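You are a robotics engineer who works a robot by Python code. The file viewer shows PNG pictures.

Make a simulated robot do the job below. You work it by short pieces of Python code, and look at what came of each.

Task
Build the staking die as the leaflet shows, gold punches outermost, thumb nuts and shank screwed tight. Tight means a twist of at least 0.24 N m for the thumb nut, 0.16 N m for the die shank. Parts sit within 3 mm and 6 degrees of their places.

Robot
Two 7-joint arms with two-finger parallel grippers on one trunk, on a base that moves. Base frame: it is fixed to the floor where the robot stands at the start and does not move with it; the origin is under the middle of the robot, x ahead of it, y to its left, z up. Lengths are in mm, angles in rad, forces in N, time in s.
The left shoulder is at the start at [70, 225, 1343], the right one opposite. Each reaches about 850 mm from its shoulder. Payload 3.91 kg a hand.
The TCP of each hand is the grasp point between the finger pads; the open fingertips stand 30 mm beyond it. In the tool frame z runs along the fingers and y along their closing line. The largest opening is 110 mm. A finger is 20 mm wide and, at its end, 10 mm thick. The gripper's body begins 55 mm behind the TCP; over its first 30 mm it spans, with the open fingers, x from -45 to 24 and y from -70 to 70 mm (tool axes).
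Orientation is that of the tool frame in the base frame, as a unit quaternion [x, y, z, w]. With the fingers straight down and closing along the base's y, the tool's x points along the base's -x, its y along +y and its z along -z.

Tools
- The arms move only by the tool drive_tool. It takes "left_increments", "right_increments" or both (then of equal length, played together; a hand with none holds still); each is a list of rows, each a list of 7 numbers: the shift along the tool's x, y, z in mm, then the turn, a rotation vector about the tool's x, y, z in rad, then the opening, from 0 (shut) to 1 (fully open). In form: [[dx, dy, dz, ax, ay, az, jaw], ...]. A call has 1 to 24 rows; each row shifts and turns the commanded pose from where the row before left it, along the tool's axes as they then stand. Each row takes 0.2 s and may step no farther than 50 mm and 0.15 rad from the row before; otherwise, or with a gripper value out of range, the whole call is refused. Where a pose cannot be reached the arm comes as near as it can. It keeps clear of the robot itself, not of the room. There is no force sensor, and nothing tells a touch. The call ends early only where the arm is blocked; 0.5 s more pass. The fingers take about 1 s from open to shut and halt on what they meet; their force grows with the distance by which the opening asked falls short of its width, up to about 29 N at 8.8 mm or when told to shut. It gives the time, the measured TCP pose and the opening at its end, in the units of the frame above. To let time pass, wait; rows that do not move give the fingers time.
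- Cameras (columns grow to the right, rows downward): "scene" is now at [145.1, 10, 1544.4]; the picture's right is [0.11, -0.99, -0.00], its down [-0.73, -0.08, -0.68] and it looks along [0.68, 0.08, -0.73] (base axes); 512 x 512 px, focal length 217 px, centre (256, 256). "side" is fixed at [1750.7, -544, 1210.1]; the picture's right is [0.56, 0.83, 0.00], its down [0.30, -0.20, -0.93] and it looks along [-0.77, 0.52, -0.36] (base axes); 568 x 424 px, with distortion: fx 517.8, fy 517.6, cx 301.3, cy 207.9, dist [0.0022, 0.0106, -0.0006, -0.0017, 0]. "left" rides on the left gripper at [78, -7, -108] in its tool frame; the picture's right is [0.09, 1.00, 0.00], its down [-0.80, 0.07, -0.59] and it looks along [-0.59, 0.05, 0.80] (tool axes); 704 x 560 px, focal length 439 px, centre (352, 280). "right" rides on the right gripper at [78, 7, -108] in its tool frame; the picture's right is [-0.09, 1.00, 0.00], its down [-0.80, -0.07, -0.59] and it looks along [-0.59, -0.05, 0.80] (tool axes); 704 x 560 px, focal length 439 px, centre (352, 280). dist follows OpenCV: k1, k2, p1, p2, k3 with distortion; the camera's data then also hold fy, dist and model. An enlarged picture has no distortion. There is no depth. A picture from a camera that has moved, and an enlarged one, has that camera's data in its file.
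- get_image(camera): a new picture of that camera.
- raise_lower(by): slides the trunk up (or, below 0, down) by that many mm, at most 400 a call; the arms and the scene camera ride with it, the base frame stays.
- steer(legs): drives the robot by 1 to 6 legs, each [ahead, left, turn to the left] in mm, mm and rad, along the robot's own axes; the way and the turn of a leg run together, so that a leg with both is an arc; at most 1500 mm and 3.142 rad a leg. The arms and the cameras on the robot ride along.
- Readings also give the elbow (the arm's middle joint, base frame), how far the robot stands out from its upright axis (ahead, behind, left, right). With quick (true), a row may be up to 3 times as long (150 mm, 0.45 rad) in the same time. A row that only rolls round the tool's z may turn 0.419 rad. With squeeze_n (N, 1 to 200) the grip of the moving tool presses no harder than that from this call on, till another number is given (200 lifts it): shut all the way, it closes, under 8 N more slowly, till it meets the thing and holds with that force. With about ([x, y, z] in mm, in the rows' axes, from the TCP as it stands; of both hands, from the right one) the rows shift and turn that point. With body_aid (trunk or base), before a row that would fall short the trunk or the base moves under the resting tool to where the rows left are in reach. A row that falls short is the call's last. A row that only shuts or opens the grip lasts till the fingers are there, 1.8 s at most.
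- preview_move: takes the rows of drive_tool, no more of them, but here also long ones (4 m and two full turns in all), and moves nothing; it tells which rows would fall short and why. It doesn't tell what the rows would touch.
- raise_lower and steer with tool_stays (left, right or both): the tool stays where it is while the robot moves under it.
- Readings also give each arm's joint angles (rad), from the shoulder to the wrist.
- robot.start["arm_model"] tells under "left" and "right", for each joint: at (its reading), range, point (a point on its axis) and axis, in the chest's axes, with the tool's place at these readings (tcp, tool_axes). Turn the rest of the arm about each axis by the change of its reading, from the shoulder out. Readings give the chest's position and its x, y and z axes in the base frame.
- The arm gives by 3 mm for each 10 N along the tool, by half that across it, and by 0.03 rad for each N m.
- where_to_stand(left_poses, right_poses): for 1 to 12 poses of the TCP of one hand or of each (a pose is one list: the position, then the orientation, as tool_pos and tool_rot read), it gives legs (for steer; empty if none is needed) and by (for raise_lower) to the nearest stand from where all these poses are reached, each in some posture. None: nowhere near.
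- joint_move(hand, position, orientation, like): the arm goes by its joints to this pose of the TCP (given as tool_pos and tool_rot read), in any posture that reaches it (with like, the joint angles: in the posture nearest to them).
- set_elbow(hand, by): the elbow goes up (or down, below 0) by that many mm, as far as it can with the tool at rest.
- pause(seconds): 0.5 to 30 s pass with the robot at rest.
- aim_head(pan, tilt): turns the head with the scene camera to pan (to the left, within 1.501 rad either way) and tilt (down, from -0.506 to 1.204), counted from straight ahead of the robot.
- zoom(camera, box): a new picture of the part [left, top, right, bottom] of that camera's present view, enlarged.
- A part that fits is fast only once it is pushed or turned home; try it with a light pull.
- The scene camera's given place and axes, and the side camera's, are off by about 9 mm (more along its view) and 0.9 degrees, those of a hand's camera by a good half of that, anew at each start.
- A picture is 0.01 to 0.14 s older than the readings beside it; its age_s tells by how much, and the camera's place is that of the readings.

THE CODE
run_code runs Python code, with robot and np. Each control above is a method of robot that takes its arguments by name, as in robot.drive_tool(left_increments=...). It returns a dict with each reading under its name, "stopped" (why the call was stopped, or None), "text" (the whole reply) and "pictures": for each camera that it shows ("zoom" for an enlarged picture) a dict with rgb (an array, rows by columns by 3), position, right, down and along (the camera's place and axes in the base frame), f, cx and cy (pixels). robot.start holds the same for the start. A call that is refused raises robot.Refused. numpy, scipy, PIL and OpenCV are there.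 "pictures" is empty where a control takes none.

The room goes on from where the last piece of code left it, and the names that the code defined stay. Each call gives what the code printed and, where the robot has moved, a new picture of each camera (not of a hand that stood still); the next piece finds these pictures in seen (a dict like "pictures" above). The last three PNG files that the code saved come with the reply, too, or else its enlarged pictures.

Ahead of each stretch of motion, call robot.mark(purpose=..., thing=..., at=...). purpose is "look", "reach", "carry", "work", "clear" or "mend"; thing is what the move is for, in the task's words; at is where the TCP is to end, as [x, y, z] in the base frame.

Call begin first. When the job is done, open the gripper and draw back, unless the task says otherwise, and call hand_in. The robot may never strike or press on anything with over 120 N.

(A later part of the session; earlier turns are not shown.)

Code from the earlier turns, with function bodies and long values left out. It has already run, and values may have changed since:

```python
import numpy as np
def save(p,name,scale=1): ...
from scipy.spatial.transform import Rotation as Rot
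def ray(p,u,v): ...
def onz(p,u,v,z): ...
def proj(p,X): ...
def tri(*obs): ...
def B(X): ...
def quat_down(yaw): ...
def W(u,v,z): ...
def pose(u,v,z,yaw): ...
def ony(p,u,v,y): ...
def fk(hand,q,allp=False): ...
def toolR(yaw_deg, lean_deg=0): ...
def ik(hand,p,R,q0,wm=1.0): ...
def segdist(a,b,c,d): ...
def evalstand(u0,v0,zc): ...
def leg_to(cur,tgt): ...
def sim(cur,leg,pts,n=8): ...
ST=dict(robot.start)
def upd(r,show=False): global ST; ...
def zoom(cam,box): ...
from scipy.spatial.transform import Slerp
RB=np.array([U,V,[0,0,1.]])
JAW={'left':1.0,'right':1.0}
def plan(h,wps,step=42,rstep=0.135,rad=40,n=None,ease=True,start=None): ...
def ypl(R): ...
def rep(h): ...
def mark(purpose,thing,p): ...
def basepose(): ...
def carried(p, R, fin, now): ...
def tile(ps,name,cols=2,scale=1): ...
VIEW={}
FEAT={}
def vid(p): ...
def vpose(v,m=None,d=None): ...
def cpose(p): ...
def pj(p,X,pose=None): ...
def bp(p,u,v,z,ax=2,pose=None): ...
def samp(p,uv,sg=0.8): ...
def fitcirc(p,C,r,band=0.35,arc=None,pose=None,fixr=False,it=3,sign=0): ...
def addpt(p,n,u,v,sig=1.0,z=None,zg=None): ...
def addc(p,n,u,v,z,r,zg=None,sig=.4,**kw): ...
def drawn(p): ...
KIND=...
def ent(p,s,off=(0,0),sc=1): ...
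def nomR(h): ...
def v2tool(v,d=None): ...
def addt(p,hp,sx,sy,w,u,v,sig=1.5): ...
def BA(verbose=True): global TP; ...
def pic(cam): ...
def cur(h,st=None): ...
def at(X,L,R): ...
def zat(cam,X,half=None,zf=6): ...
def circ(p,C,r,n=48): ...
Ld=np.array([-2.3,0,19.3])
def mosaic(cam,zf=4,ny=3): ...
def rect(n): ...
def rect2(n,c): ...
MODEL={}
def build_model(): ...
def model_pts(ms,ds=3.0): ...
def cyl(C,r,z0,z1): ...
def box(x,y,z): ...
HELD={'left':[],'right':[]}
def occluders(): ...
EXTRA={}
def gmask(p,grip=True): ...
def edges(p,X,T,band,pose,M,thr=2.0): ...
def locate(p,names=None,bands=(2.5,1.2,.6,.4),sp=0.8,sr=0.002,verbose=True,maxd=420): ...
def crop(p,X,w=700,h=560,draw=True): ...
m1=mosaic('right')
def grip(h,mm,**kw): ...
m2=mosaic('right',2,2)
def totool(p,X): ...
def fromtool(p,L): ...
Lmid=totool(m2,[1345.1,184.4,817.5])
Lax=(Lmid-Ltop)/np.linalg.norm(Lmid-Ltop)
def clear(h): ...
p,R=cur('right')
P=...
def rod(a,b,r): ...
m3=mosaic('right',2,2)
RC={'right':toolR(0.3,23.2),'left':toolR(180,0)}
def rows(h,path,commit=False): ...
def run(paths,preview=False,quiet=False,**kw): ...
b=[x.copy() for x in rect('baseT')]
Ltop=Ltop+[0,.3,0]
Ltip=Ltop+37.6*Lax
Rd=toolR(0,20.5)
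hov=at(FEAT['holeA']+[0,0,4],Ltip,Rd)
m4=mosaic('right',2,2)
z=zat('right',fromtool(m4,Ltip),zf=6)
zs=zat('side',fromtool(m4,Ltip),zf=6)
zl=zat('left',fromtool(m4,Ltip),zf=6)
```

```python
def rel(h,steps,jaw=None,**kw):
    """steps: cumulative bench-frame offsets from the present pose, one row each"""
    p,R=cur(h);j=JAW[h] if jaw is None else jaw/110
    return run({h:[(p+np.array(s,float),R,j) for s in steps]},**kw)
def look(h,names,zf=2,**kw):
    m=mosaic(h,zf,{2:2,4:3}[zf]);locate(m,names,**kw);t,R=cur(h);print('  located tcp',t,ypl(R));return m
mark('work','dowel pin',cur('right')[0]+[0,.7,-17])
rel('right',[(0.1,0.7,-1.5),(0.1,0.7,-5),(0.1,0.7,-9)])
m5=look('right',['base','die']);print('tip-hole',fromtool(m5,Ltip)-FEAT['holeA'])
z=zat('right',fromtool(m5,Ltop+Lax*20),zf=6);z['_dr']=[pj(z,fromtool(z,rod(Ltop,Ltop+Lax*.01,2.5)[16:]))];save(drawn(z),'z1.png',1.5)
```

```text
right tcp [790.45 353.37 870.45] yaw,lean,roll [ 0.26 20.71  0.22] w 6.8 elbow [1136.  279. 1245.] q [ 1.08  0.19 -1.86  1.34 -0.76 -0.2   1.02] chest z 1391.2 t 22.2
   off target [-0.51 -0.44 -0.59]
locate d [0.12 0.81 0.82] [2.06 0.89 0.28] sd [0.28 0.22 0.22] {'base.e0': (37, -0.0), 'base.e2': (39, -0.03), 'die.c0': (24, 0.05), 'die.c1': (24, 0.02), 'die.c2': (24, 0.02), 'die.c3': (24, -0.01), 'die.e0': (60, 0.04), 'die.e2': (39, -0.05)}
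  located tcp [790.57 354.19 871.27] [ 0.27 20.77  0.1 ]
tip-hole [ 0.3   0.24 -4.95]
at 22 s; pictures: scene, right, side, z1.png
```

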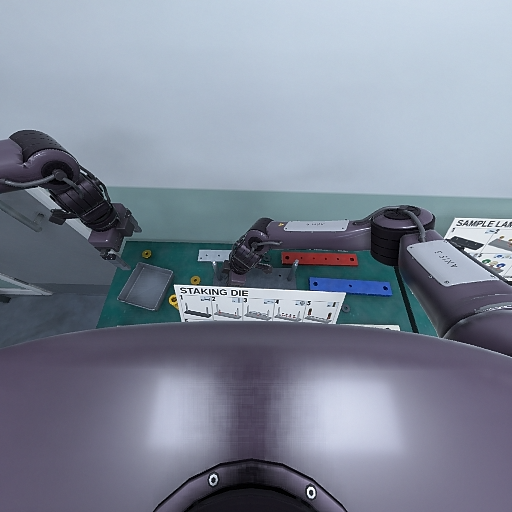

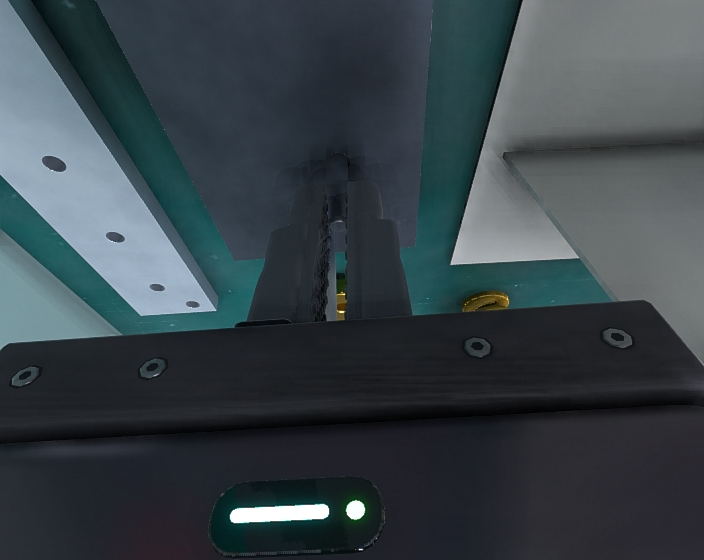

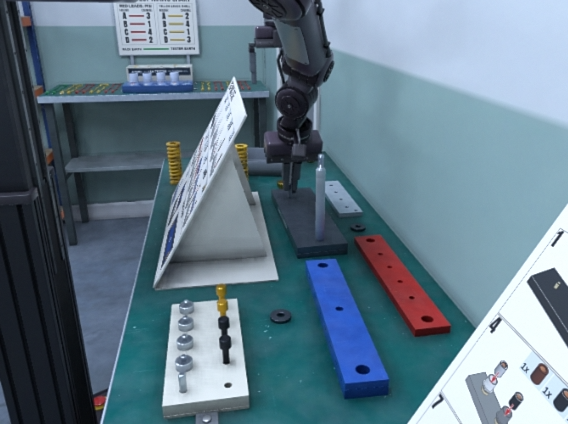

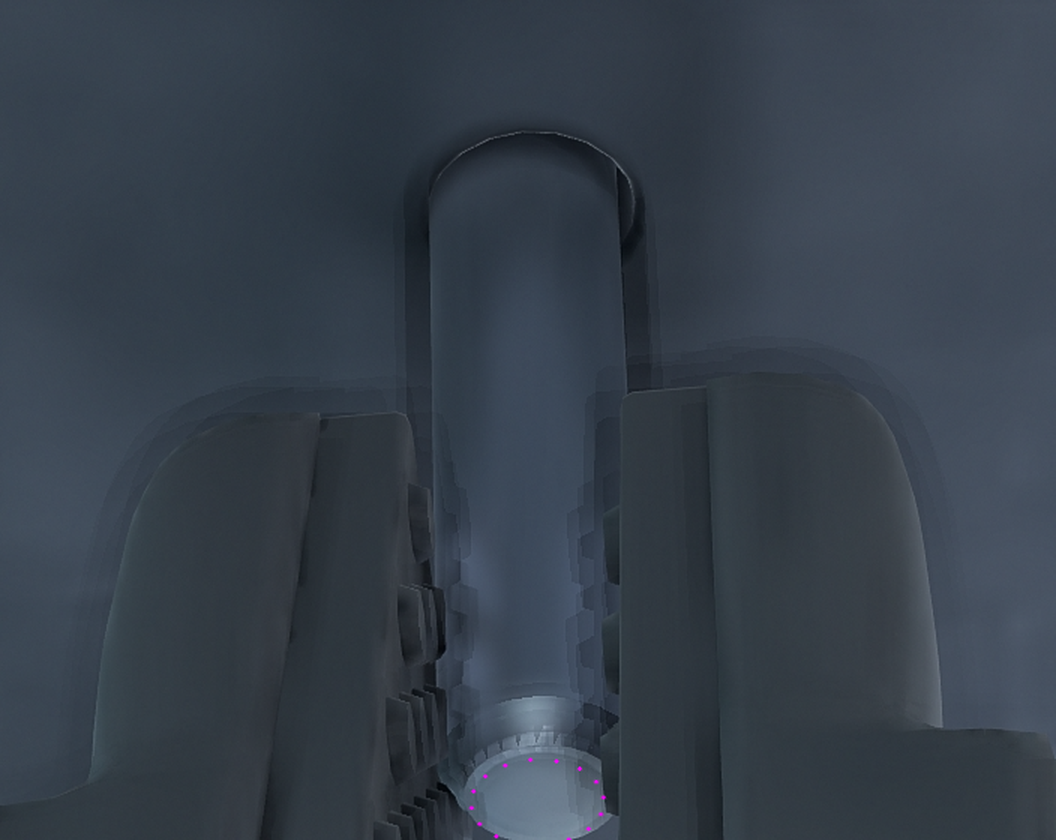

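```python
rel('right',[(0,-.2,-4),(0,-.25,-8),(0,-.25,-11)])
m5=look('right',['base','die']);print('tip-hole',fromtool(m5,Ltip)-FEAT['holeA'])
z=zat('right',fromtool(m5,Ltop+Lax*20),zf=6);z['_dr']=[pj(z,fromtool(z,rod(Ltop,Ltop+Lax*.01,2.5)[16:]))];save(drawn(z),'z1.png',1.5)
```

```text
right tcp [790.19 353.55 863.59] yaw,lean,roll [ 0.25 20.88 -0.02] w 6.8 elbow [1129.  281. 1246.] q [ 1.07  0.18 -1.86  1.31 -0.74 -0.2   1.  ] chest z 1391.7 t 23.0
   off target [-0.38 -0.39  3.32]
locate d [0.17 0.74 0.41] [ 0.68 -0.13  0.64] sd [0.3  0.22 0.22] {'base.e0': (38, -0.01), 'base.e2': (40, -0.01), 'die.c1': (24, 0.06), 'die.c2': (24, 0.01), 'die.c3': (24, -0.03), 'die.e0': (57, 0.02), 'die.e2': (35, -0.07)}
  located tcp [790.35 354.29 864.  ] [ 0.29 20.87 -0.06]
tip-hole [ -0.02   0.49 -12.2 ]
at 23 s; pictures: scene, right, side, z1.png
```

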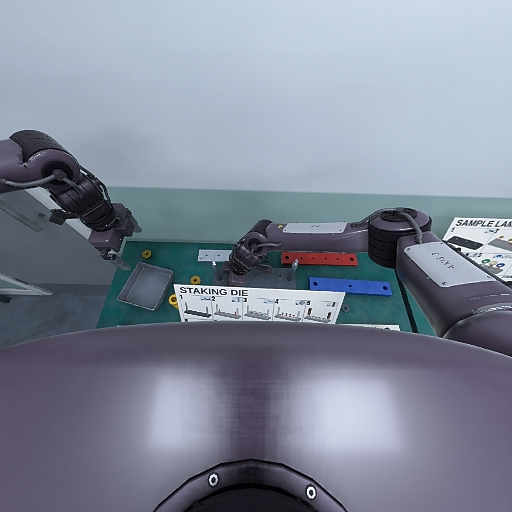

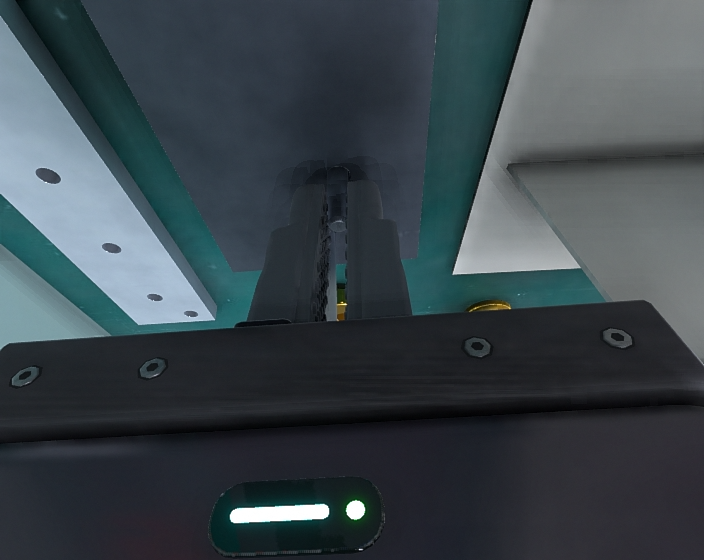

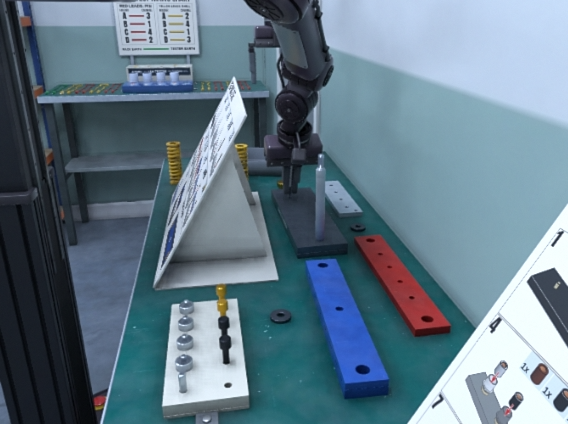

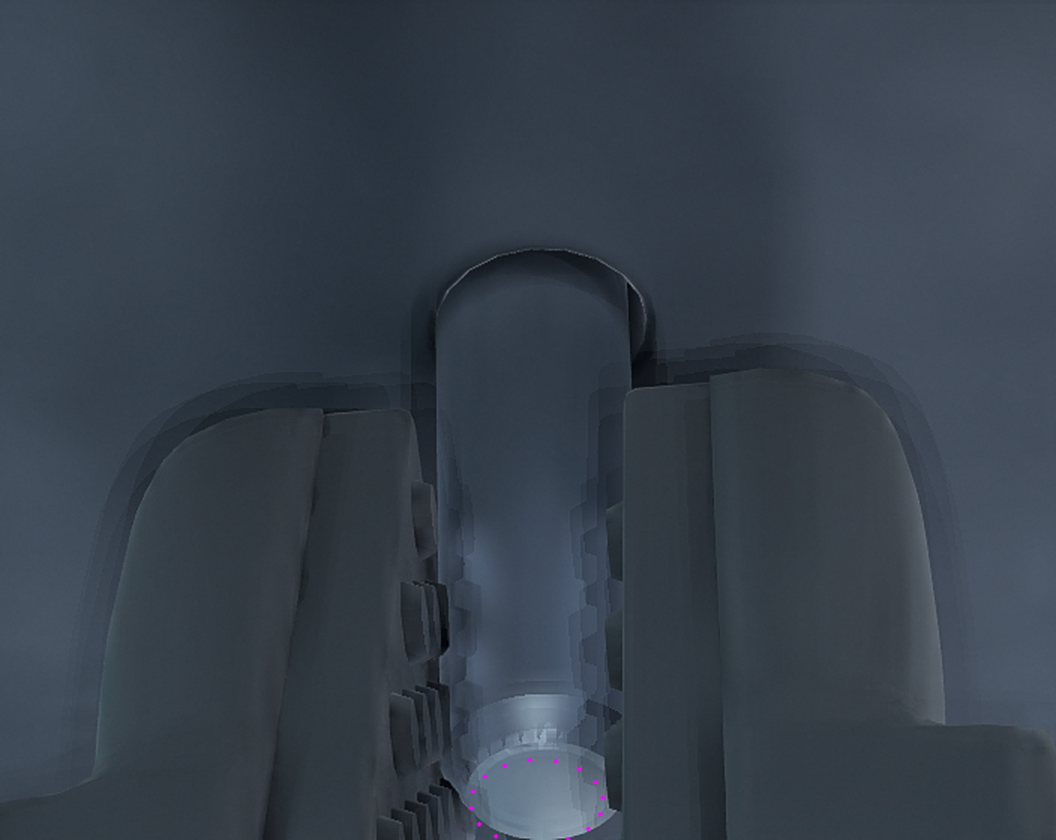

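```python
p,R=cur('right')
mark('clear','dowel pin',p+[25,0,70])
grip('right',24);HELD['right']=[]
m=look('right',['base','die'])
EXTRA['dowA']=cyl(FEAT['holeA'],4.5,821,847);MODEL['base']['circ']=[(FEAT['holeB'],4.35)]
Rd=toolR(90,21);g=at(FEAT['dowF']+[0,0,0],Ld,Rd);print(g)
p,R=cur('right')
P=plan('right',[(p+[8,0,45],R),((835,358,1000),R),((960,362,1055),toolR(12,21)),((1200,345,1045),toolR(50,21)),(g+[-5,25,110],toolR(88,21)),(g+[0,0,45],Rd),(g,Rd,24)],rad=[20,50,70,80,50,20],step=46)
run({'right':P},preview=True)
```

```text
right width 23.7 t 24.0
locate d [-0.08 -0.07  0.71] [2.28 1.27 1.7 ] sd [0.27 0.18 0.18] {'base.c0': (15, 0.14), 'base.e0': (22, -0.0), 'base.e2': (36, -0.05), 'base.e3': (6, 0.02), 'die.c1': (24, 0.01), 'die.c2': (24, -0.04), 'die.c3': (24, -0.04), 'die.e0': (52, 0.03), 'die.e2': (31, -0.04)}
  located tcp [790.16 354.05 860.21] [ 0.35 20.4   0.03]
[1345.28  146.1   857.99]
20 rows: every row is in reach
at 24 s; pictures: scene, right, side, 141_zoom.png, 142_zoom.png, 143_zoom.png
```

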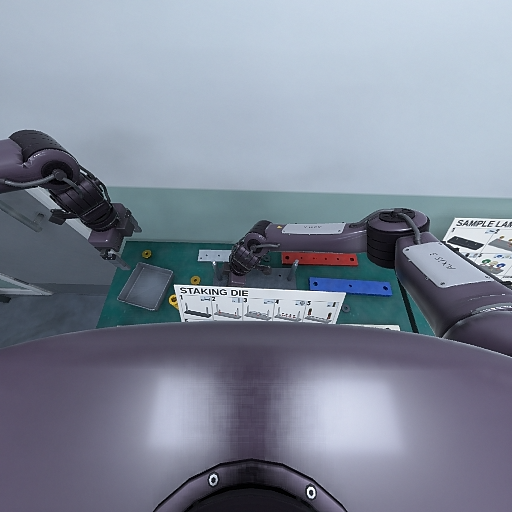

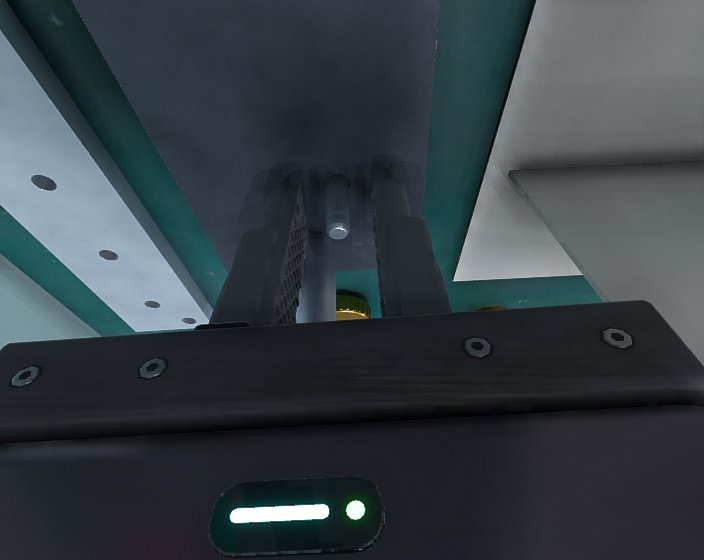

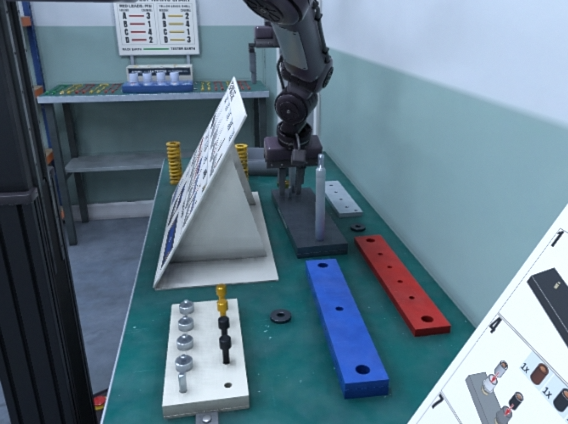

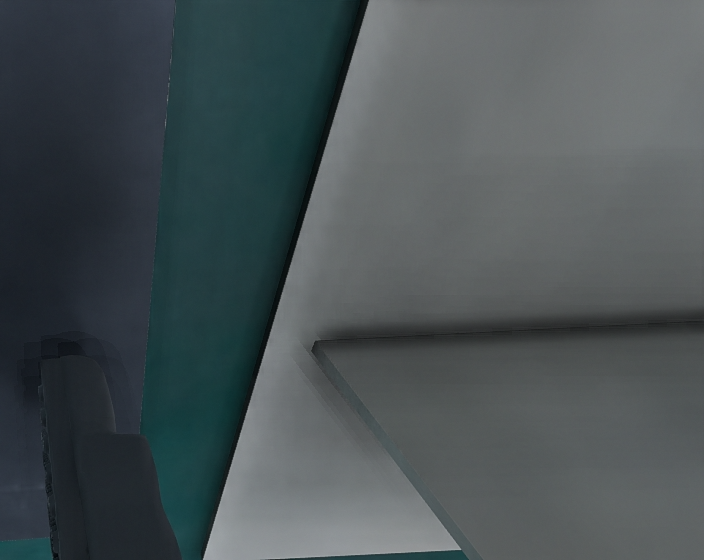

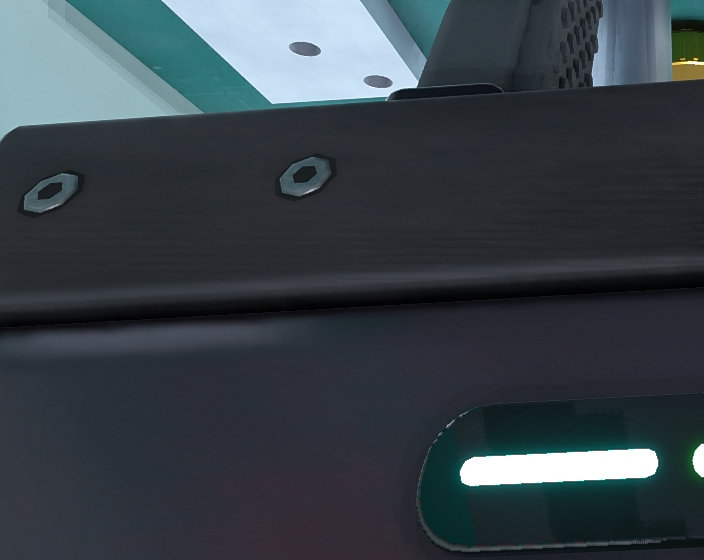

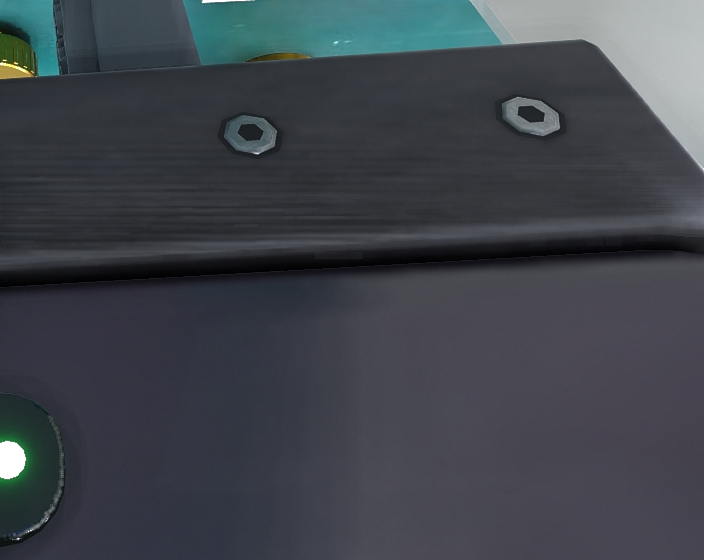

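```python
mark('reach','dowel pin',g)
run({'right':P});clear('right')
m=look('right',['rack','blue'],bands=(3.5,2,1,.5,.4));print('dowel top in tool',totool(m,FEAT['dowF']))
z=zat('right',FEAT['dowF']+[0,0,-8],zf=5);circ(z,FEAT['dowF'],2.5);circ(z,np.r_[FEAT['dowF'][:2],817.5],4.3);save(drawn(z),'z1.png',1.3)
```

```text
right tcp [1343.4   145.19  859.54] yaw,lean,roll [89.55 21.14 -0.41] w 23.7 elbow [1384.   89. 1346.] q [ 1.14  1.35 -2.15  1.59 -0.93 -0.02 -1.34] chest z 1391.6 t 28.9
   off target [-1.88 -0.91  1.55]
right axis-to-leaflet: upper 389 fore 257 wrist 253 wrist5 [1348.  238. 1108.]
locate d [-0.12  0.5  -0.59] [0.86 0.04 0.03] sd [0.28 0.65 0.59] {'rack.e0': (39, -0.11), 'rack.e1': (19, -0.0)}
  located tcp [1343.29  145.69  858.95] [89.56 21.09 -0.41]
dowel top in tool [-1.54  2.2  20.03]
at 29 s; pictures: scene, right, side, z1.png
```

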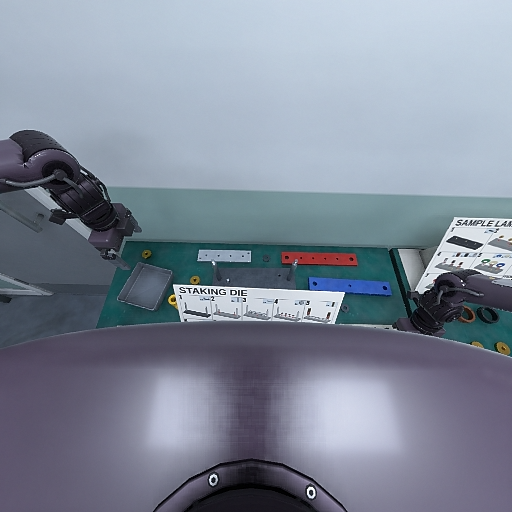

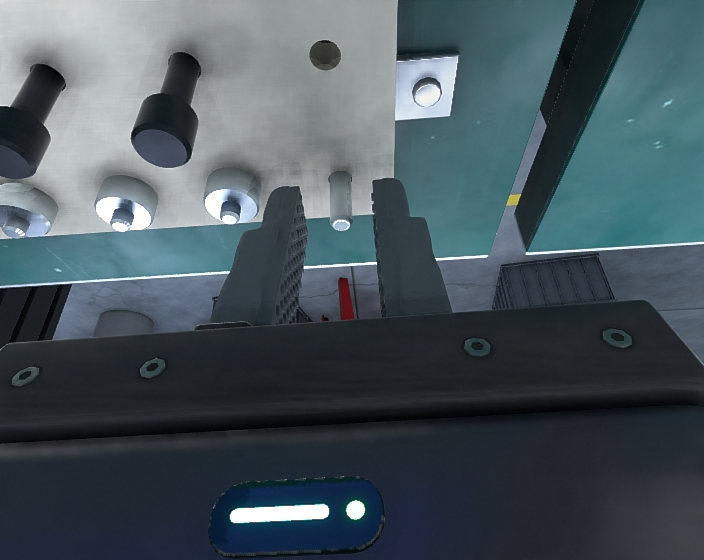

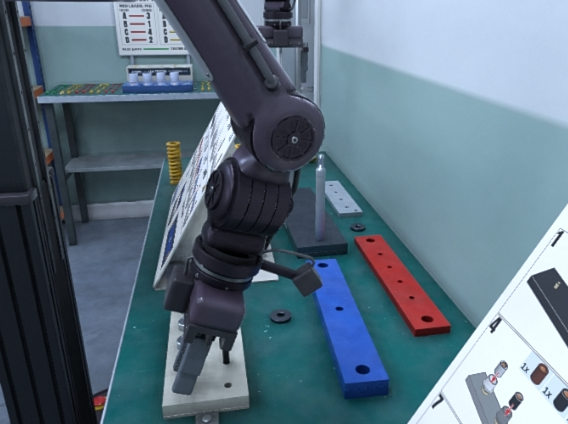

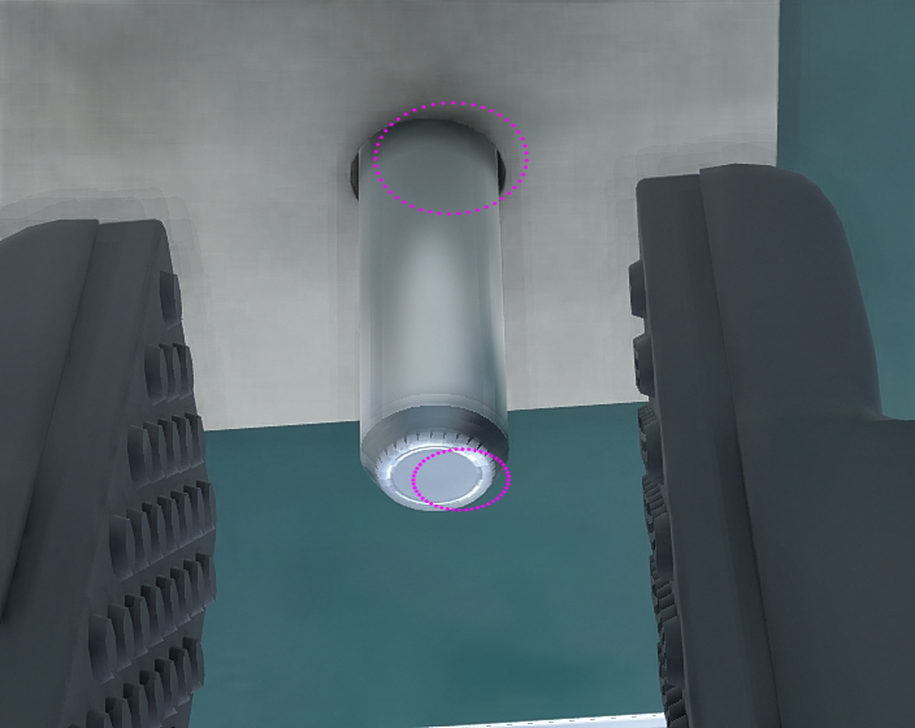

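```python
zz=[zoom('right',[0,30,220,205]),zoom('right',[0,150,176,290]),zoom('right',[180,140,380,270]),zoom('right',[270,10,470,130])]
tile(zz,'z1.png')
zs=zoom('side',[160,130,340,424]);save(zs,'z2.png',2)
zs2=zoom('side',[165,225,335,400]);save(zs2,'z3.png',2)
```

```text
at 29 s; pictures: z1.png, z2.png, z3.png
```

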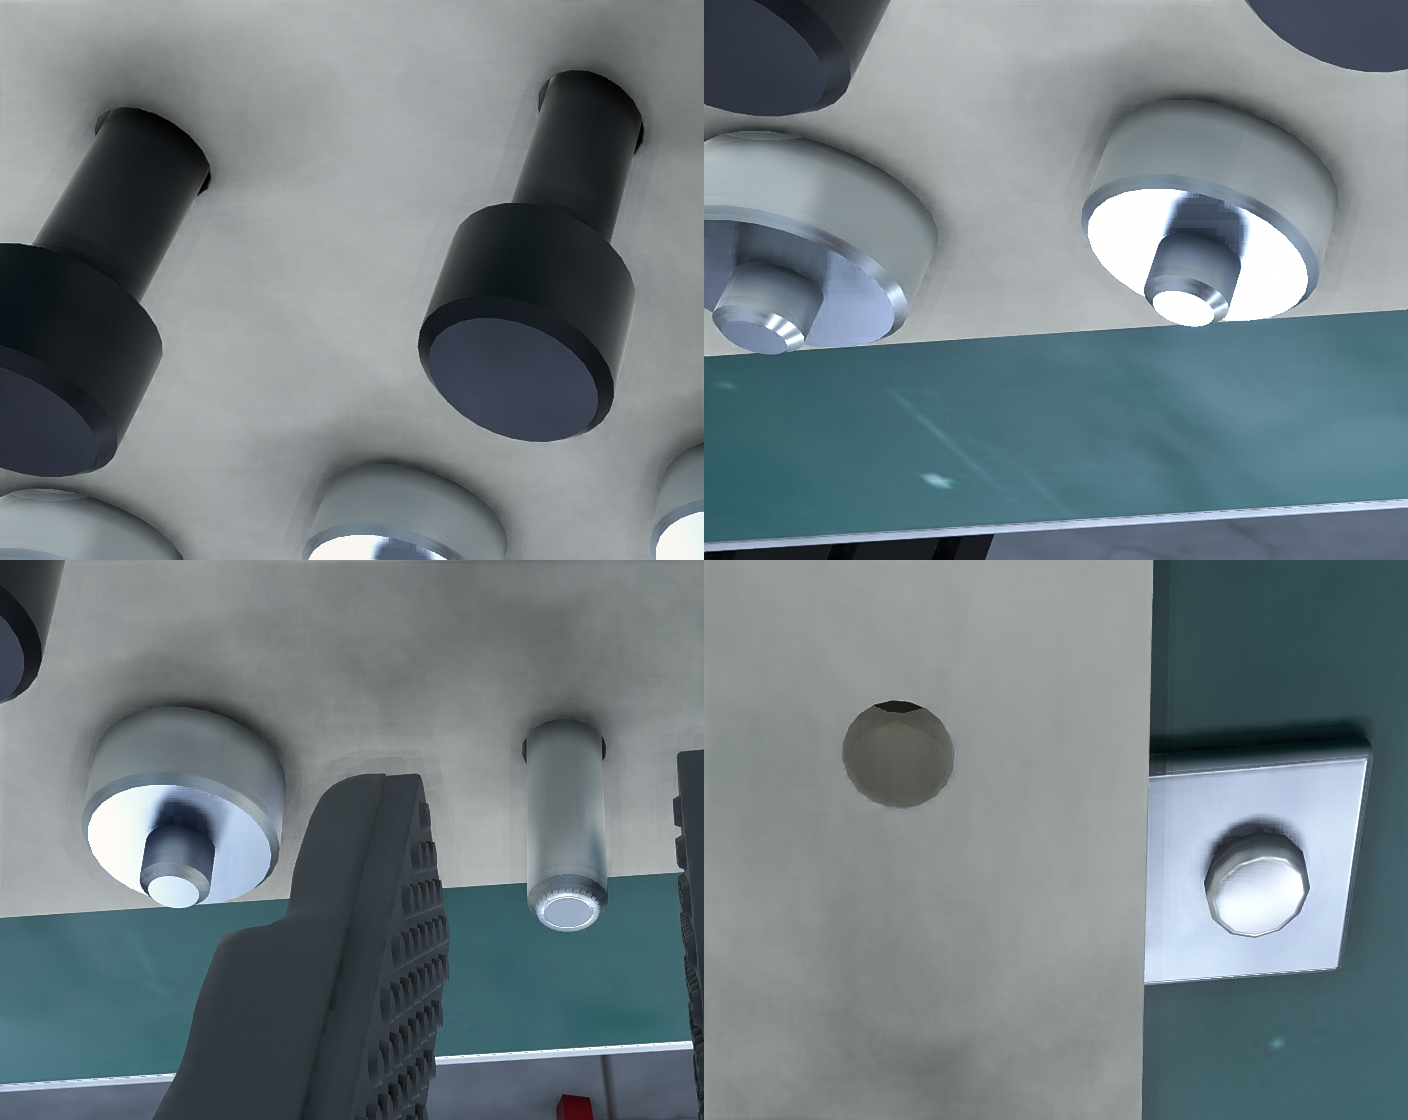

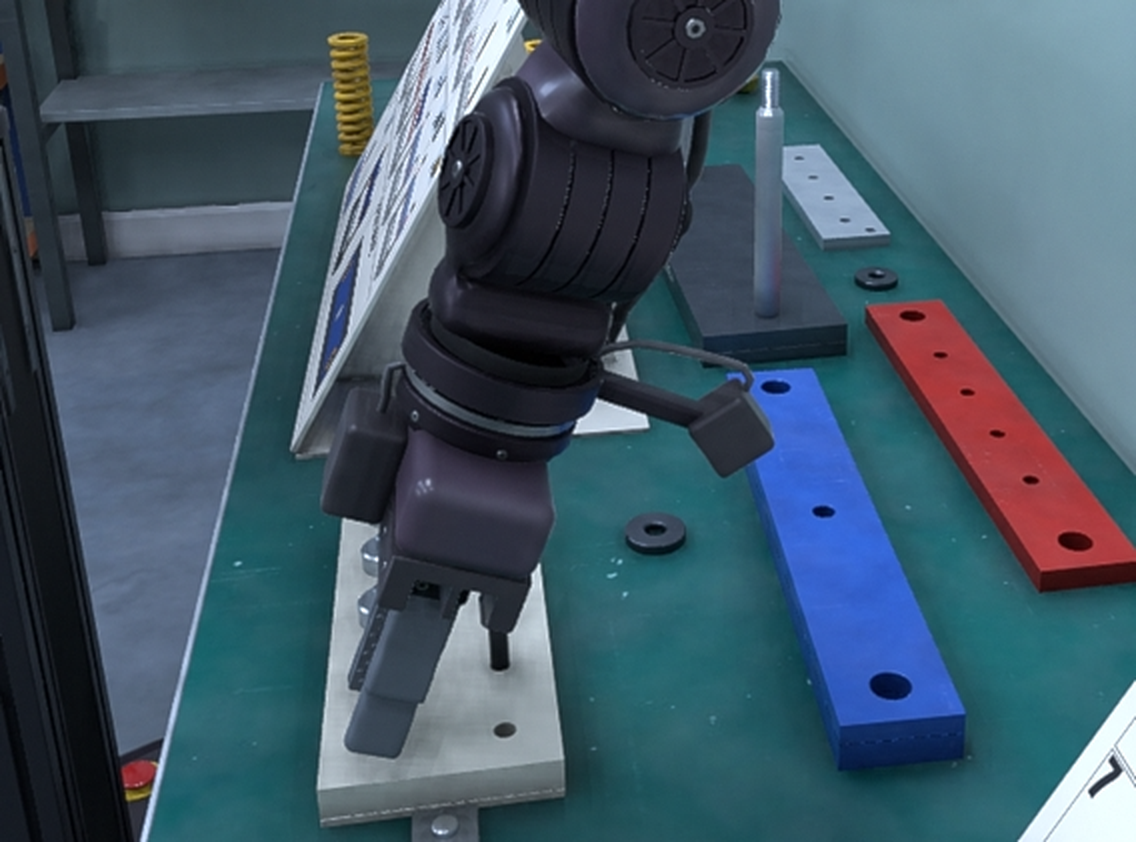

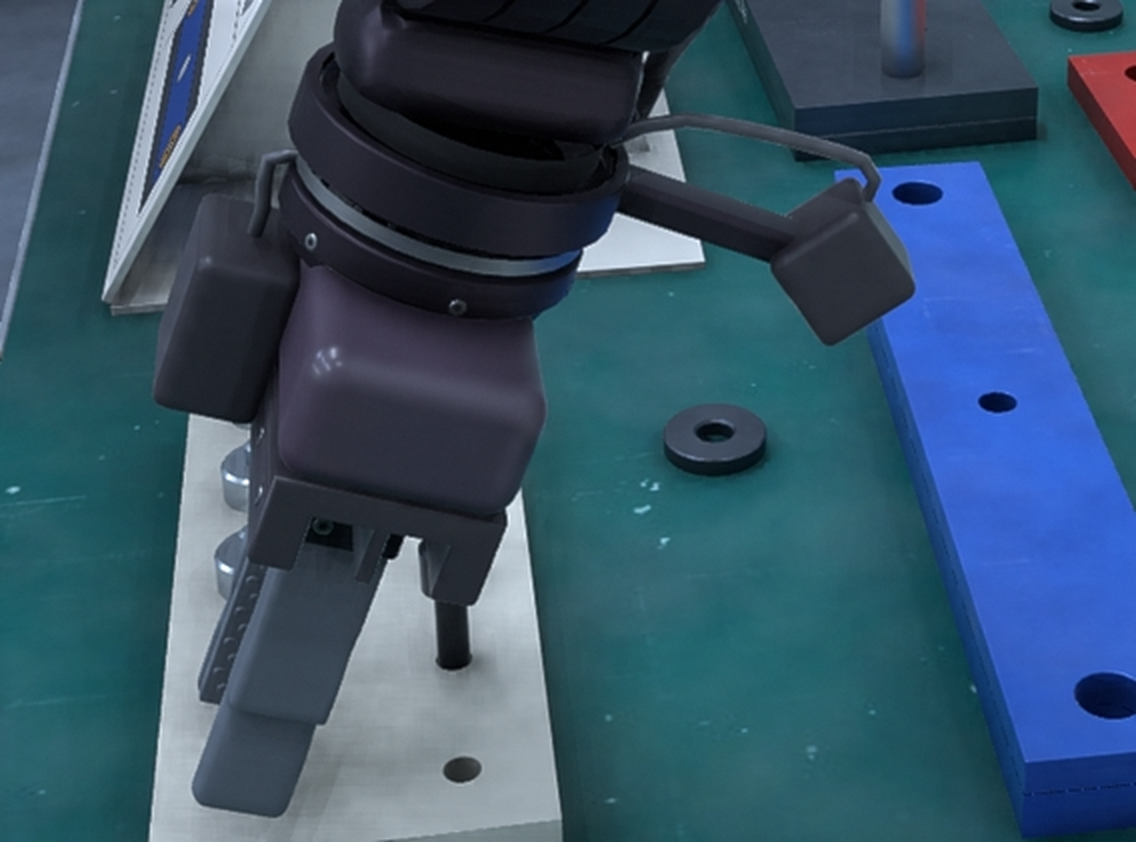

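```python
KIND['rackhole']=(817.5,4.3,'rackT')
ent(zz[0],'pun4 513 379');ent(zz[1],'anv2 54 337;anv3 480 308');ent(zz[2],'anv4 174 331;dowF 568 351');ent(zz[3],'rackholeK 194 194');ent(zs2,'rackholeK 462 769',sc=2)
ent(m1,'rackT_Bb 176 370;rackT_Bf 1270 286;dowK 453 711;dowF 1017 670;anv4 936 863;pun4 490 1046',(-900,-200))
SIGP,SIGR=0.7,0.0017
BA()
for n in sorted(FEAT):
    if n[:3] in ('anv','pun','dow','rac','hol','pos'): print(n,FEAT[n])
print(cur('right')[0],totool(m,FEAT['dowF']))
t,R=cur('right')
def ontool(p,u,v,y):
    o,Rc=cpose(p);d=Rc@np.array([(u-p['cx'])/p['f'],(v-p['cy'])/p['f'],1]);o=R.T@(o-t);d=R.T@d;return o+d*(y-o[1])/d[1]
for n,(u,v,y) in dict(cam1=(830,345,22),cam2=(915,290,22),cam3=(862,205,22),cam4=(775,262,22),box1=(155,402,16),box2=(200,255,16),flL=(290,120,0),flR=(628,185,0),bodyR=(545,410,57),bodyL=(280,455,57),lowR=(475,603,57),lowL=(248,562,57)).items(): print(n,ontool(zs2,u/2,v/2,y))
```

```text
BA rms 0.51 worst [(('right', 'pun4'), array([4.3, 2.7])), (('side', 'pun4'), array([0.9, 2.1])), (('right', 'pun2'), array([0.3, 1.7])), (('side', 'pun2'), array([0.3, 1.6]))]
scene [-0.67  3.04 -1.03] [ 0.69  0.74 -0.74] sd [1.19 1.07 0.96] [0.09 0.09 0.08]
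side [-4.87 -1.63 13.35] [-0.26  0.01 -0.06] sd [0.81 0.75 1.09] [0.04 0.05 0.05]
left [ 1.37 -0.55 -3.01] [ 0.3  -0.28  0.41] sd [0.42 0.41 0.43] [0.1  0.1  0.06]
right [3.59 5.59 0.39] [-0.29  0.38  0.25] sd [0.37 0.39 0.5 ] [0.09 0.1  0.07]
finger [ 9.84  0.67 29.98 -0.02 -0.04  0.08  0.08] [0.11 0.1  0.29 0.24 0.24 0.23 0.23]
right [ 0.16 -0.73 -0.31] [-1.85 -0.58 -0.77]
left [-0.1  -0.28  0.5 ] [-0.09 -0.62 -0.32]
left [-0.08  0.01 -0.03] [ 0.49  0.13 -0.61]
left [ 0.19  0.17 -0.07] [-0.99  0.12 -0.19]
scene [-0.06 -0.27  0.03] [-0.52 -0.44 -0.17]
right [0.13 0.06 0.07] [ 0.2  -0.25 -0.16]
right [-0.29  0.33 -0.  ] [0.56 1.12 0.27]
right [ 0.37  0.64 -0.1 ] [ 1.03 -0.41  0.45]
{'anvT': 833.3, 'baseT': 820.9, 'blueT': 821.3, 'dieT': 809.2, 'dowT': 839.5, 'leafT': 1063.4, 'nutT': 814.7, 'postT': 975.4, 'punT': 851.8, 'rackT': 817.3, 'redT': 811.3, 'shankT': 852.3, 'sprT': 898.8, 'table': 799.7, 'washT': 804.9} sd z 0.54
anv1 [1184.63  138.79  833.33]
anv2 [1224.5   138.14  833.33]
anv3 [1264.27  137.33  833.33]
anv4 [1304.4   136.52  833.33]
dowF [1344.47  135.79  839.54]
dowK [1345.28  183.81  839.54]
holeA [781.86 353.6  820.94]
holeB [969.6  380.33 820.94]
postA [747.97 366.66 975.39]
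postB [1002.99  367.6   975.39]
pun1 [1186.32  186.95  851.78]
pun2 [1225.97  186.07  851.78]
pun3 [1265.62  185.33  851.78]
pun4 [1305.91  184.65  851.78]
rackB_Bb [1365.56  204.16  799.69]
rackB_Bf [1363.56  114.24  799.69]
rackT_Ab [1165.95  208.11  817.33]
rackT_Af [1163.86  118.04  817.33]
rackT_Bb [1365.56  204.16  817.33]
rackT_Bf [1363.56  114.24  817.33]
rackholeK [1345.43  183.61  817.33]
[1343.77  145.82  859.44] [-2.2   0.91 22.17]
cam1 [  84.63   22.   -111.14]
cam2 [  97.48   22.   -128.15]
cam3 [  79.05   22.   -143.83]
cam4 [  66.18   22.   -126.63]
box1 [-43.79  16.   -60.39]
box2 [-44.59  16.   -95.06]
flL [ -34.15    0.   -120.77]
flR [  37.27    0.   -125.22]
bodyR [  21.39   57.   -101.68]
bodyL [-23.69  57.   -80.19]
lowR [ 22.35  57.   -56.7 ]
lowL [-22.61  57.   -55.91]
at 29 s; pictures: none, as the robot has not moved
```

```python
def remodel():
    build_model();b=[x.copy() for x in rect('baseT')];b[0]+=[-.35,-.6,0];b[1]+=[.3,-.4,0];b[2]+=[.3,.2,0];b[3]+=[-.35,.1,0];MODEL['base']['poly']=b
remodel();MODEL['base']['circ']=[(FEAT['holeB'],4.35)];MODEL['rack']['circ']=[(FEAT['rackholeK'],4.3)]
p,R=cur('right');q=p+[0.8,0,-3]
mark('reach','dowel pin',q)
run({'right':[(q,R,JAW['right']),(q,R,0)]})
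m=look('right',['rack'])
z=zat('right',FEAT['dowF']+[0,0,-12],zf=6);Ct,rr,e=fitcirc(z,FEAT['dowF'],2.55,band=.3);print(Ct,rr,e)
Cm,rr,e=fitcirc(z,np.r_[FEAT['dowF'][:2],817.3],4.3,arc=(20,160),band=.2,fixr=True);print(Cm,rr,e);save(drawn(z),'z1.png',1.5)
```

```text
right tcp [1345.16  145.72  855.51] yaw,lean,roll [89.61 21.23 -0.35] w 6.9 elbow [1382.   91. 1347.] q [ 1.13  1.34 -2.15  1.58 -0.92 -0.02 -1.34] chest z 1391.6 t 29.8
   off target [ 0.59 -0.1  -0.93]
locate d [-0.7  -0.36 -0.15] [-0.21  1.16 -0.22] sd [0.27 0.19 0.39] {'rack.c0': (24, -0.12), 'rack.e0': (36, -0.02), 'rack.e1': (22, -0.02)}
  located tcp [1344.46  145.36  855.36] [89.6  21.24 -0.42]
[1343.98  135.27  839.54] 2.3597286523666994 0.047092530341348735
[1344.1   135.63  817.3 ] 4.3 0.04051625601420694
at 30 s; pictures: scene, right, side, z1.png
```

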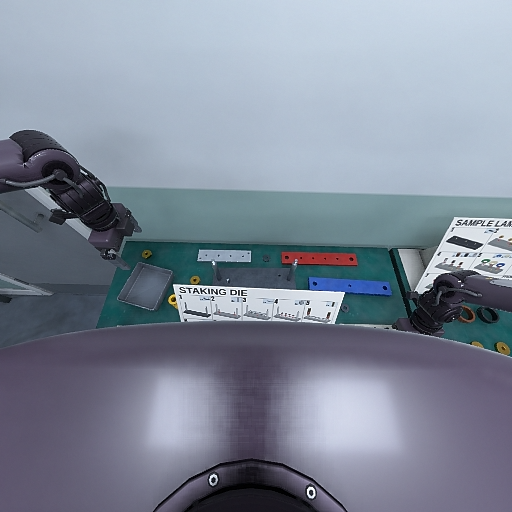

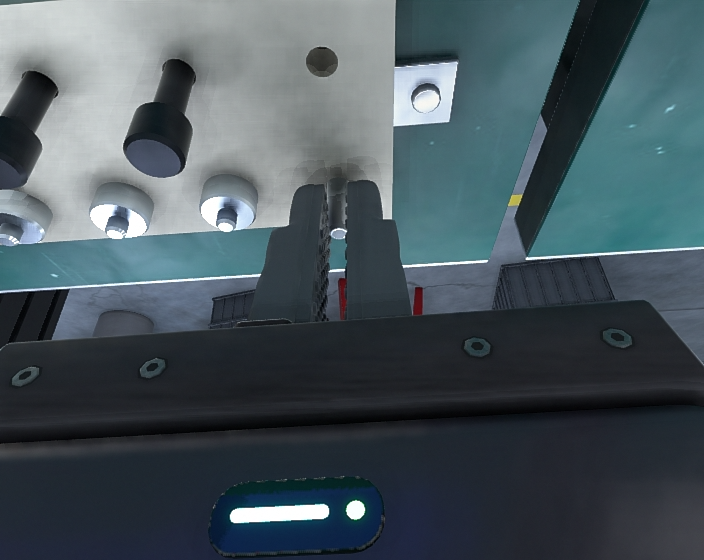

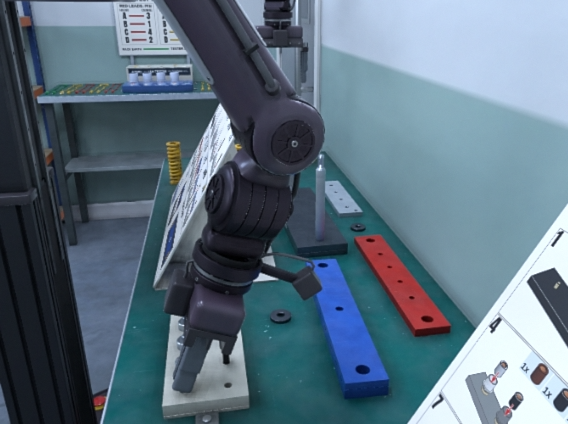

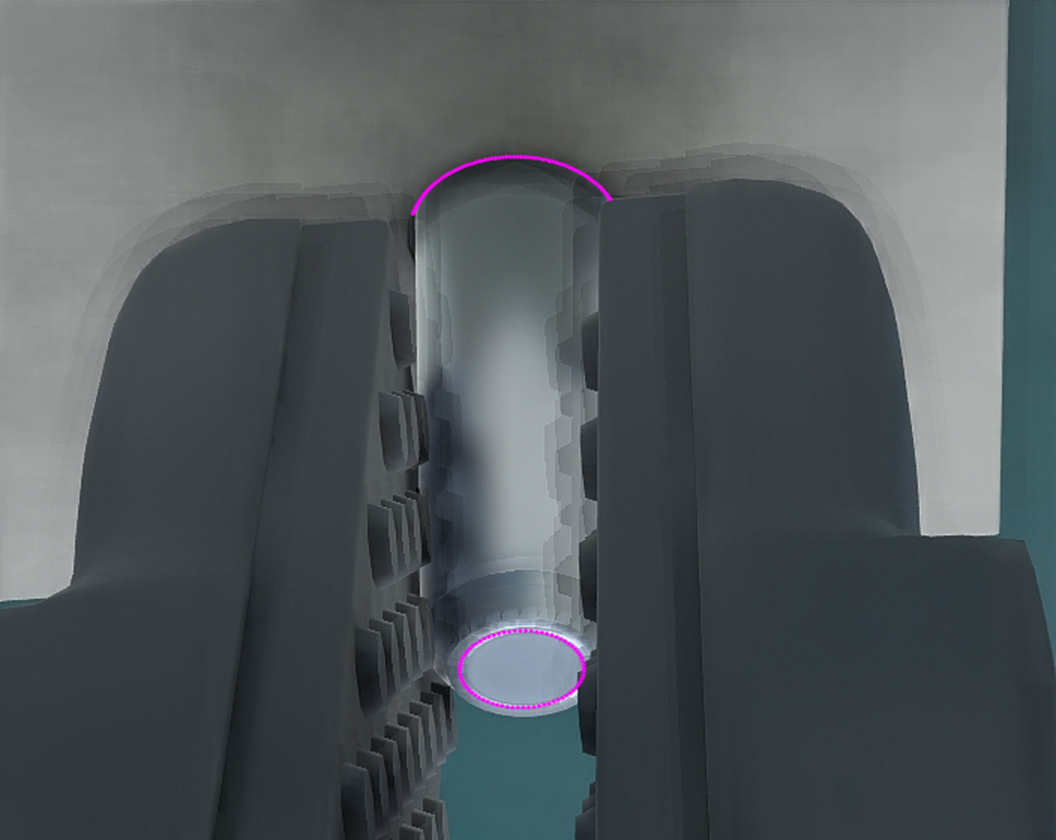

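```python
def gridbox(x,y,z,d=6):
    ax=[np.linspace(a,b,max(2,int(abs(b-a)/d)+1)) for a,b in (x,y,z)];G=np.stack(np.meshgrid(*ax,indexing='ij'),-1)
    m=np.zeros(G.shape[:3],bool);m[[0,-1]]=1;m[:,[0,-1]]=1;m[:,:,[0,-1]]=1;return G[m]
def gcyl(r,z0,z1): return np.array([[r*np.cos(a),r*np.sin(a),z] for z in np.arange(z0,z1+.1,6) for a in np.linspace(0,2*np.pi,36,endpoint=False)])
def gparts(h,w):
    s=1 if h=='right' else -1;w=w/2
    return dict(fing=np.vstack([gridbox((-10,10),(k*w,k*(w+10)),(10,30),4) for k in (1,-1)]+[gridbox((-12,12),(k*w,k*(w+15)),(-55,10),5) for k in (1,-1)]),
      body=np.vstack([gridbox((-24,24),(-58,58),(-105,-55)),gridbox((-45,-24),(-19,19),(-98,-58))]),
      cam=np.vstack([gridbox((64,100),(s*-10,s*26),(-146,-106)),gridbox((36,64),(s*-3,s*14),(-130,-116))]),
      wrist=np.vstack([gcyl(37,-140,-105),gcyl(46,-305,-146)]))
def sd_cyl(C,r,z1):
    def f(X):
        a=np.hypot(X[:,0]-C[0],X[:,1]-C[1])-r;b=X[:,2]-z1;return np.where((a<0)&(b<0),np.maximum(a,b),np.hypot(np.maximum(a,0),np.maximum(b,0)))
    return f
def sd_box(c,yaw,hx,hy,z0,z1):
    def f(X):
        cs,sn=np.cos(np.radians(yaw)),np.sin(np.radians(yaw));d=X[:,:2]-np.array(c[:2])
        q=np.c_[np.abs(d@[cs,sn])-hx,np.abs(d@[-sn,cs])-hy,np.maximum(z0-X[:,2],X[:,2]-z1)];return np.linalg.norm(np.maximum(q,0),axis=1)+np.minimum(q.max(1),0)
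    return f
def sd_leaf(X):
    a,b=FEAT['leafA'],FEAT['leafB'];e=(b-a)/np.linalg.norm(b-a);n=np.array([-e[1],e[0],0]);s=(X-a)@e;y=(X-a)@n;z=X[:,2]
    poly=np.array([[-156,800],[45,800],[45,806],[30,806],[-22,1010],[5,1062],[-2,1067]],float);P=np.c_[y,z]
    A=poly;Bq=np.roll(poly,-1,0);t=np.clip(((P[:,None]-A)*(Bq-A)).sum(2)/((Bq-A)**2).sum(1),0,1);d=np.linalg.norm(P[:,None]-(A+t[...,None]*(Bq-A)),axis=2).min(1)
    from matplotlib.path import Path
    return d,s,np.linalg.norm(b-a),P,poly
def sd_leaflet(X):
    a,b=FEAT['leafA'],FEAT['leafB'];L=np.linalg.norm(b-a);e=(b-a)/L;n=np.array([-e[1],e[0],0]);s=(X-a)@e;P=np.c_[(X-a)@n,X[:,2]]
    A=np.array([[-156,800],[45,800],[5,1062],[-2,1067]],float);D=np.roll(A,-1,0)-A;Q=P[:,None]-A
    t=np.clip((Q*D).sum(2)/(D**2).sum(1),0,1);d=np.linalg.norm(Q-t[...,None]*D,axis=2).min(1);ins=((D[:,0]*Q[...,1]-D[:,1]*Q[...,0])>0).all(1)
    o=np.maximum(-s,s-L);return np.where(ins,np.where(o<0,-np.minimum(d,-o),o),np.hypot(d,np.maximum(o,0)))
OBST=dict(wall=lambda X:533-0.0175*(X[:,0]-577)-X[:,1],table=lambda X:X[:,2]-799.7,leaflet=sd_leaflet,
  base=sd_box((875.5,367),0.25,152,45,800,821),rack=sd_box((1265,161),-1.1,100,45,800,817.3),tray=sd_box((491,331),-15,69,73,800,846),
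  blue=sd_box(FEAT['blue_h'],-3.3,148,25,800,821.3),red=sd_box((1132,459),-1.1,148,25,800,811.3),die=sd_box((759,468.5),-.8,104,25,800,809.3),dowA=sd_cyl(FEAT['holeA'],4,846),
  shank=sd_cyl(FEAT['shank'],13,853),leaf2=sd_box((1720,430),-1,260,110,800,1070))
for n in ('postA','postB'): OBST[n]=lambda X,n=n:np.minimum(sd_cyl(FEAT[n],8,953)(X),sd_cyl(FEAT[n],5,975.5)(X))
for i in range(1,5): OBST['pun%d'%i]=sd_cyl(FEAT['pun%d'%i],6.6,852);OBST['anv%d'%i]=lambda X,i=i:np.minimum(sd_cyl(FEAT['anv%d'%i],10,827.5)(X),sd_cyl(FEAT['anv%d'%i],3.5,833.4)(X))
for i in (1,2): OBST['spring%d'%i]=sd_cyl(FEAT['spring%d'%i],16,899);OBST['nut%d'%i]=sd_cyl(FEAT['nut%d'%i],18,815);OBST['wash%d'%i]=sd_cyl(FEAT['wash%d'%i],15,805)
def check(h,path,held=None,lim=20,start=None,w=None):
    p,R=start or cur(h);j=ST[h+'_gripper_width']/110;res={}
    for k,(q,Q,j2) in enumerate(path):
        sl=Slerp([0,1],Rot.from_matrix(np.array([R,Q])))
        for t in (.34,.67,1):
            parts=gparts(h,w if w is not None else 110*(j+(j2-j)*t));pp=p+(q-p)*t;RR=sl(t).as_matrix()
            if held is not None: parts['held']=held
            for pn,G in parts.items():
                X=pp+G@RR.T
                for on,f in OBST.items():
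                    if f(X[:1])[0]>300: continue
                    d=f(X).min()
                    if d<lim and d<res.get((pn,on),(1e9,))[0]: res[(pn,on)]=(round(float(d),1),k)
        p,R,j=q,Q,j2
    print(len(path),'rows; near:',', '.join(f'{a}-{b} {d}@{k}' for (a,b),(d,k) in sorted(res.items(),key=lambda x:x[1][0])))
Ltop=totool(m,[1344.05,135.55,839.8]);Lax=cur('right')[1].T@np.array([0,0,-1.]);Ltip=Ltop+37*Lax;print(Ltop,Ltip)
HELD['right']=[rod(Ltop,Ltip,5)]
def yawed(R,deg): return Rot.from_rotvec([0,0,np.radians(deg)]).as_matrix()@R
p,R=cur('right');Rd=yawed(R,70);hov=at(FEAT['holeB']+[0,0,4.5],Ltip,Rd);print(hov)
P=plan('right',[(p+[0,0,50],R),((1300,215,985),yawed(R,22)),((1170,335,1045),yawed(R,55)),((990,392,1062),Rd),(hov+[-3,2,120],Rd),(hov,Rd)],rad=[20,70,70,40,30],step=45)
check('right',P,rod(Ltop,Ltip,4),w=7);r=run({'right':P},preview=True)
```

```text
[-3.51 -0.23 18.07] [ 9.89  0.04 52.55]
[960.52 384.07 878.  ]
18 rows; near: held-rack -6.4@0, held-base 4.4@17, held-table 11.2@0, fing-rack 14.5@0, held-postB 14.5@13, body-postB 16.6@17, fing-postB 17.5@17, fing-anv4 17.6@0
18 rows: every row is in reach
at 30 s; pictures: scene, side
```

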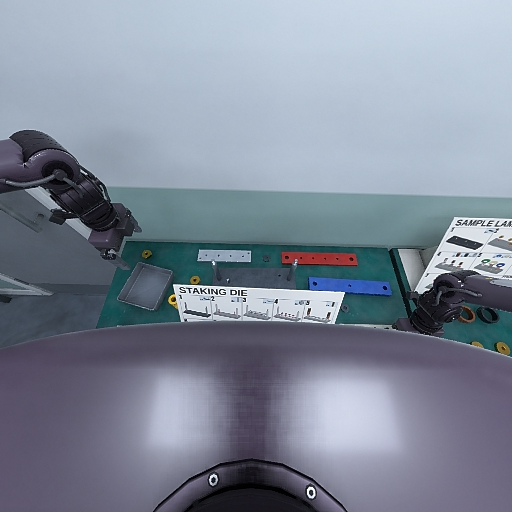

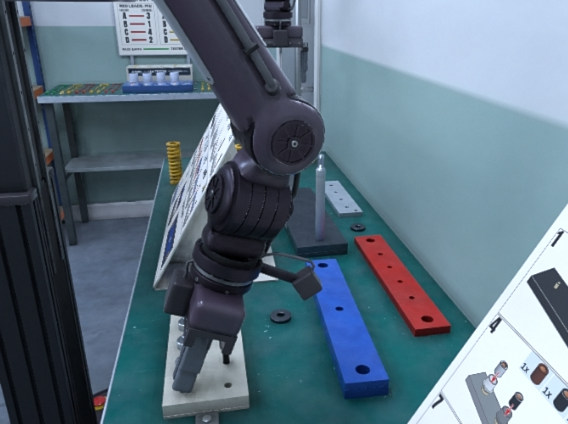

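```python
hov=at(FEAT['holeB']+[0,0,6],Ltip,Rd)
P=plan('right',[(p+[0,0,50],R),((1300,215,985),yawed(R,22)),((1170,335,1048),yawed(R,55)),((975,400,1068),Rd),(hov+[-3,2,110],Rd),(hov,Rd)],rad=[20,70,70,40,30],step=45)
check('right',P,rod(Ltop,Ltip,4),w=7)
mark('carry','dowel pin',hov-[0,0,18])
run({'right':P});clear('right')
m=look('right',['base','red','blue'],bands=(4,2,1,.5,.4));print('tip-hole',fromtool(m,Ltip)-FEAT['holeB'])
z=zat('right',fromtool(m,Ltop+Lax*25),zf=5);print(fitcirc(z,FEAT['holeB'],4.35,arc=(70,250),fixr=True));z['_dr'].append(pj(z,fromtool(z,rod(Ltop,Ltop+Lax*35.5,4)[16:])));save(drawn(z),'z1.png',1.5)
zs=zat('scene',fromtool(m,Ltip),zf=6);save(zs,'z2.png',2);save(drawn(m)[:700],'z3.png')
```

```text
18 rows; near: held-rack -6.2@0, held-base 5.9@17, held-table 11.4@0, fing-rack 14.6@0, body-postB 16.6@17, fing-postB 17.5@17, fing-anv4 17.6@0
right tcp [962.01 383.73 880.5 ] yaw,lean,roll [159.73  21.07  -0.34] w 6.9 elbow [1058.  312. 1323.] q [ 1.39 -0.08 -2.36  1.13 -1.16  0.16 -1.51] chest z 1392.4 t 34.5
   off target [ 1.49 -0.34  1.  ]
right axis-to-leaflet: upper 271 fore 168 wrist 154 wrist5 [ 871.  403. 1129.]
locate d [ 0.69  1.37 -0.74] [0.82 1.28 0.13] sd [0.18 0.29 0.22] {'base.c0': (18, -0.04), 'base.e0': (40, 0.02), 'base.e1': (6, -0.21), 'base.e2': (33, 0.26), 'red.c0': (24, 0.05), 'red.c1': (24, 0.08), 'red.c4': (24, 0.09), 'red.e0': (50, -0.12), 'red.e2': (56, -0.09), 'red.e3': (16, -0.07)}
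  located tcp [962.7  385.1  879.76] [159.74  20.98  -0.32]
tip-hole [2.   1.22 6.21]
(array([969.58, 380.3 , 820.94]), 4.35, np.float64(0.02146286550475365))
at 35 s; pictures: scene, right, side, z1.png, z2.png, z3.png
```

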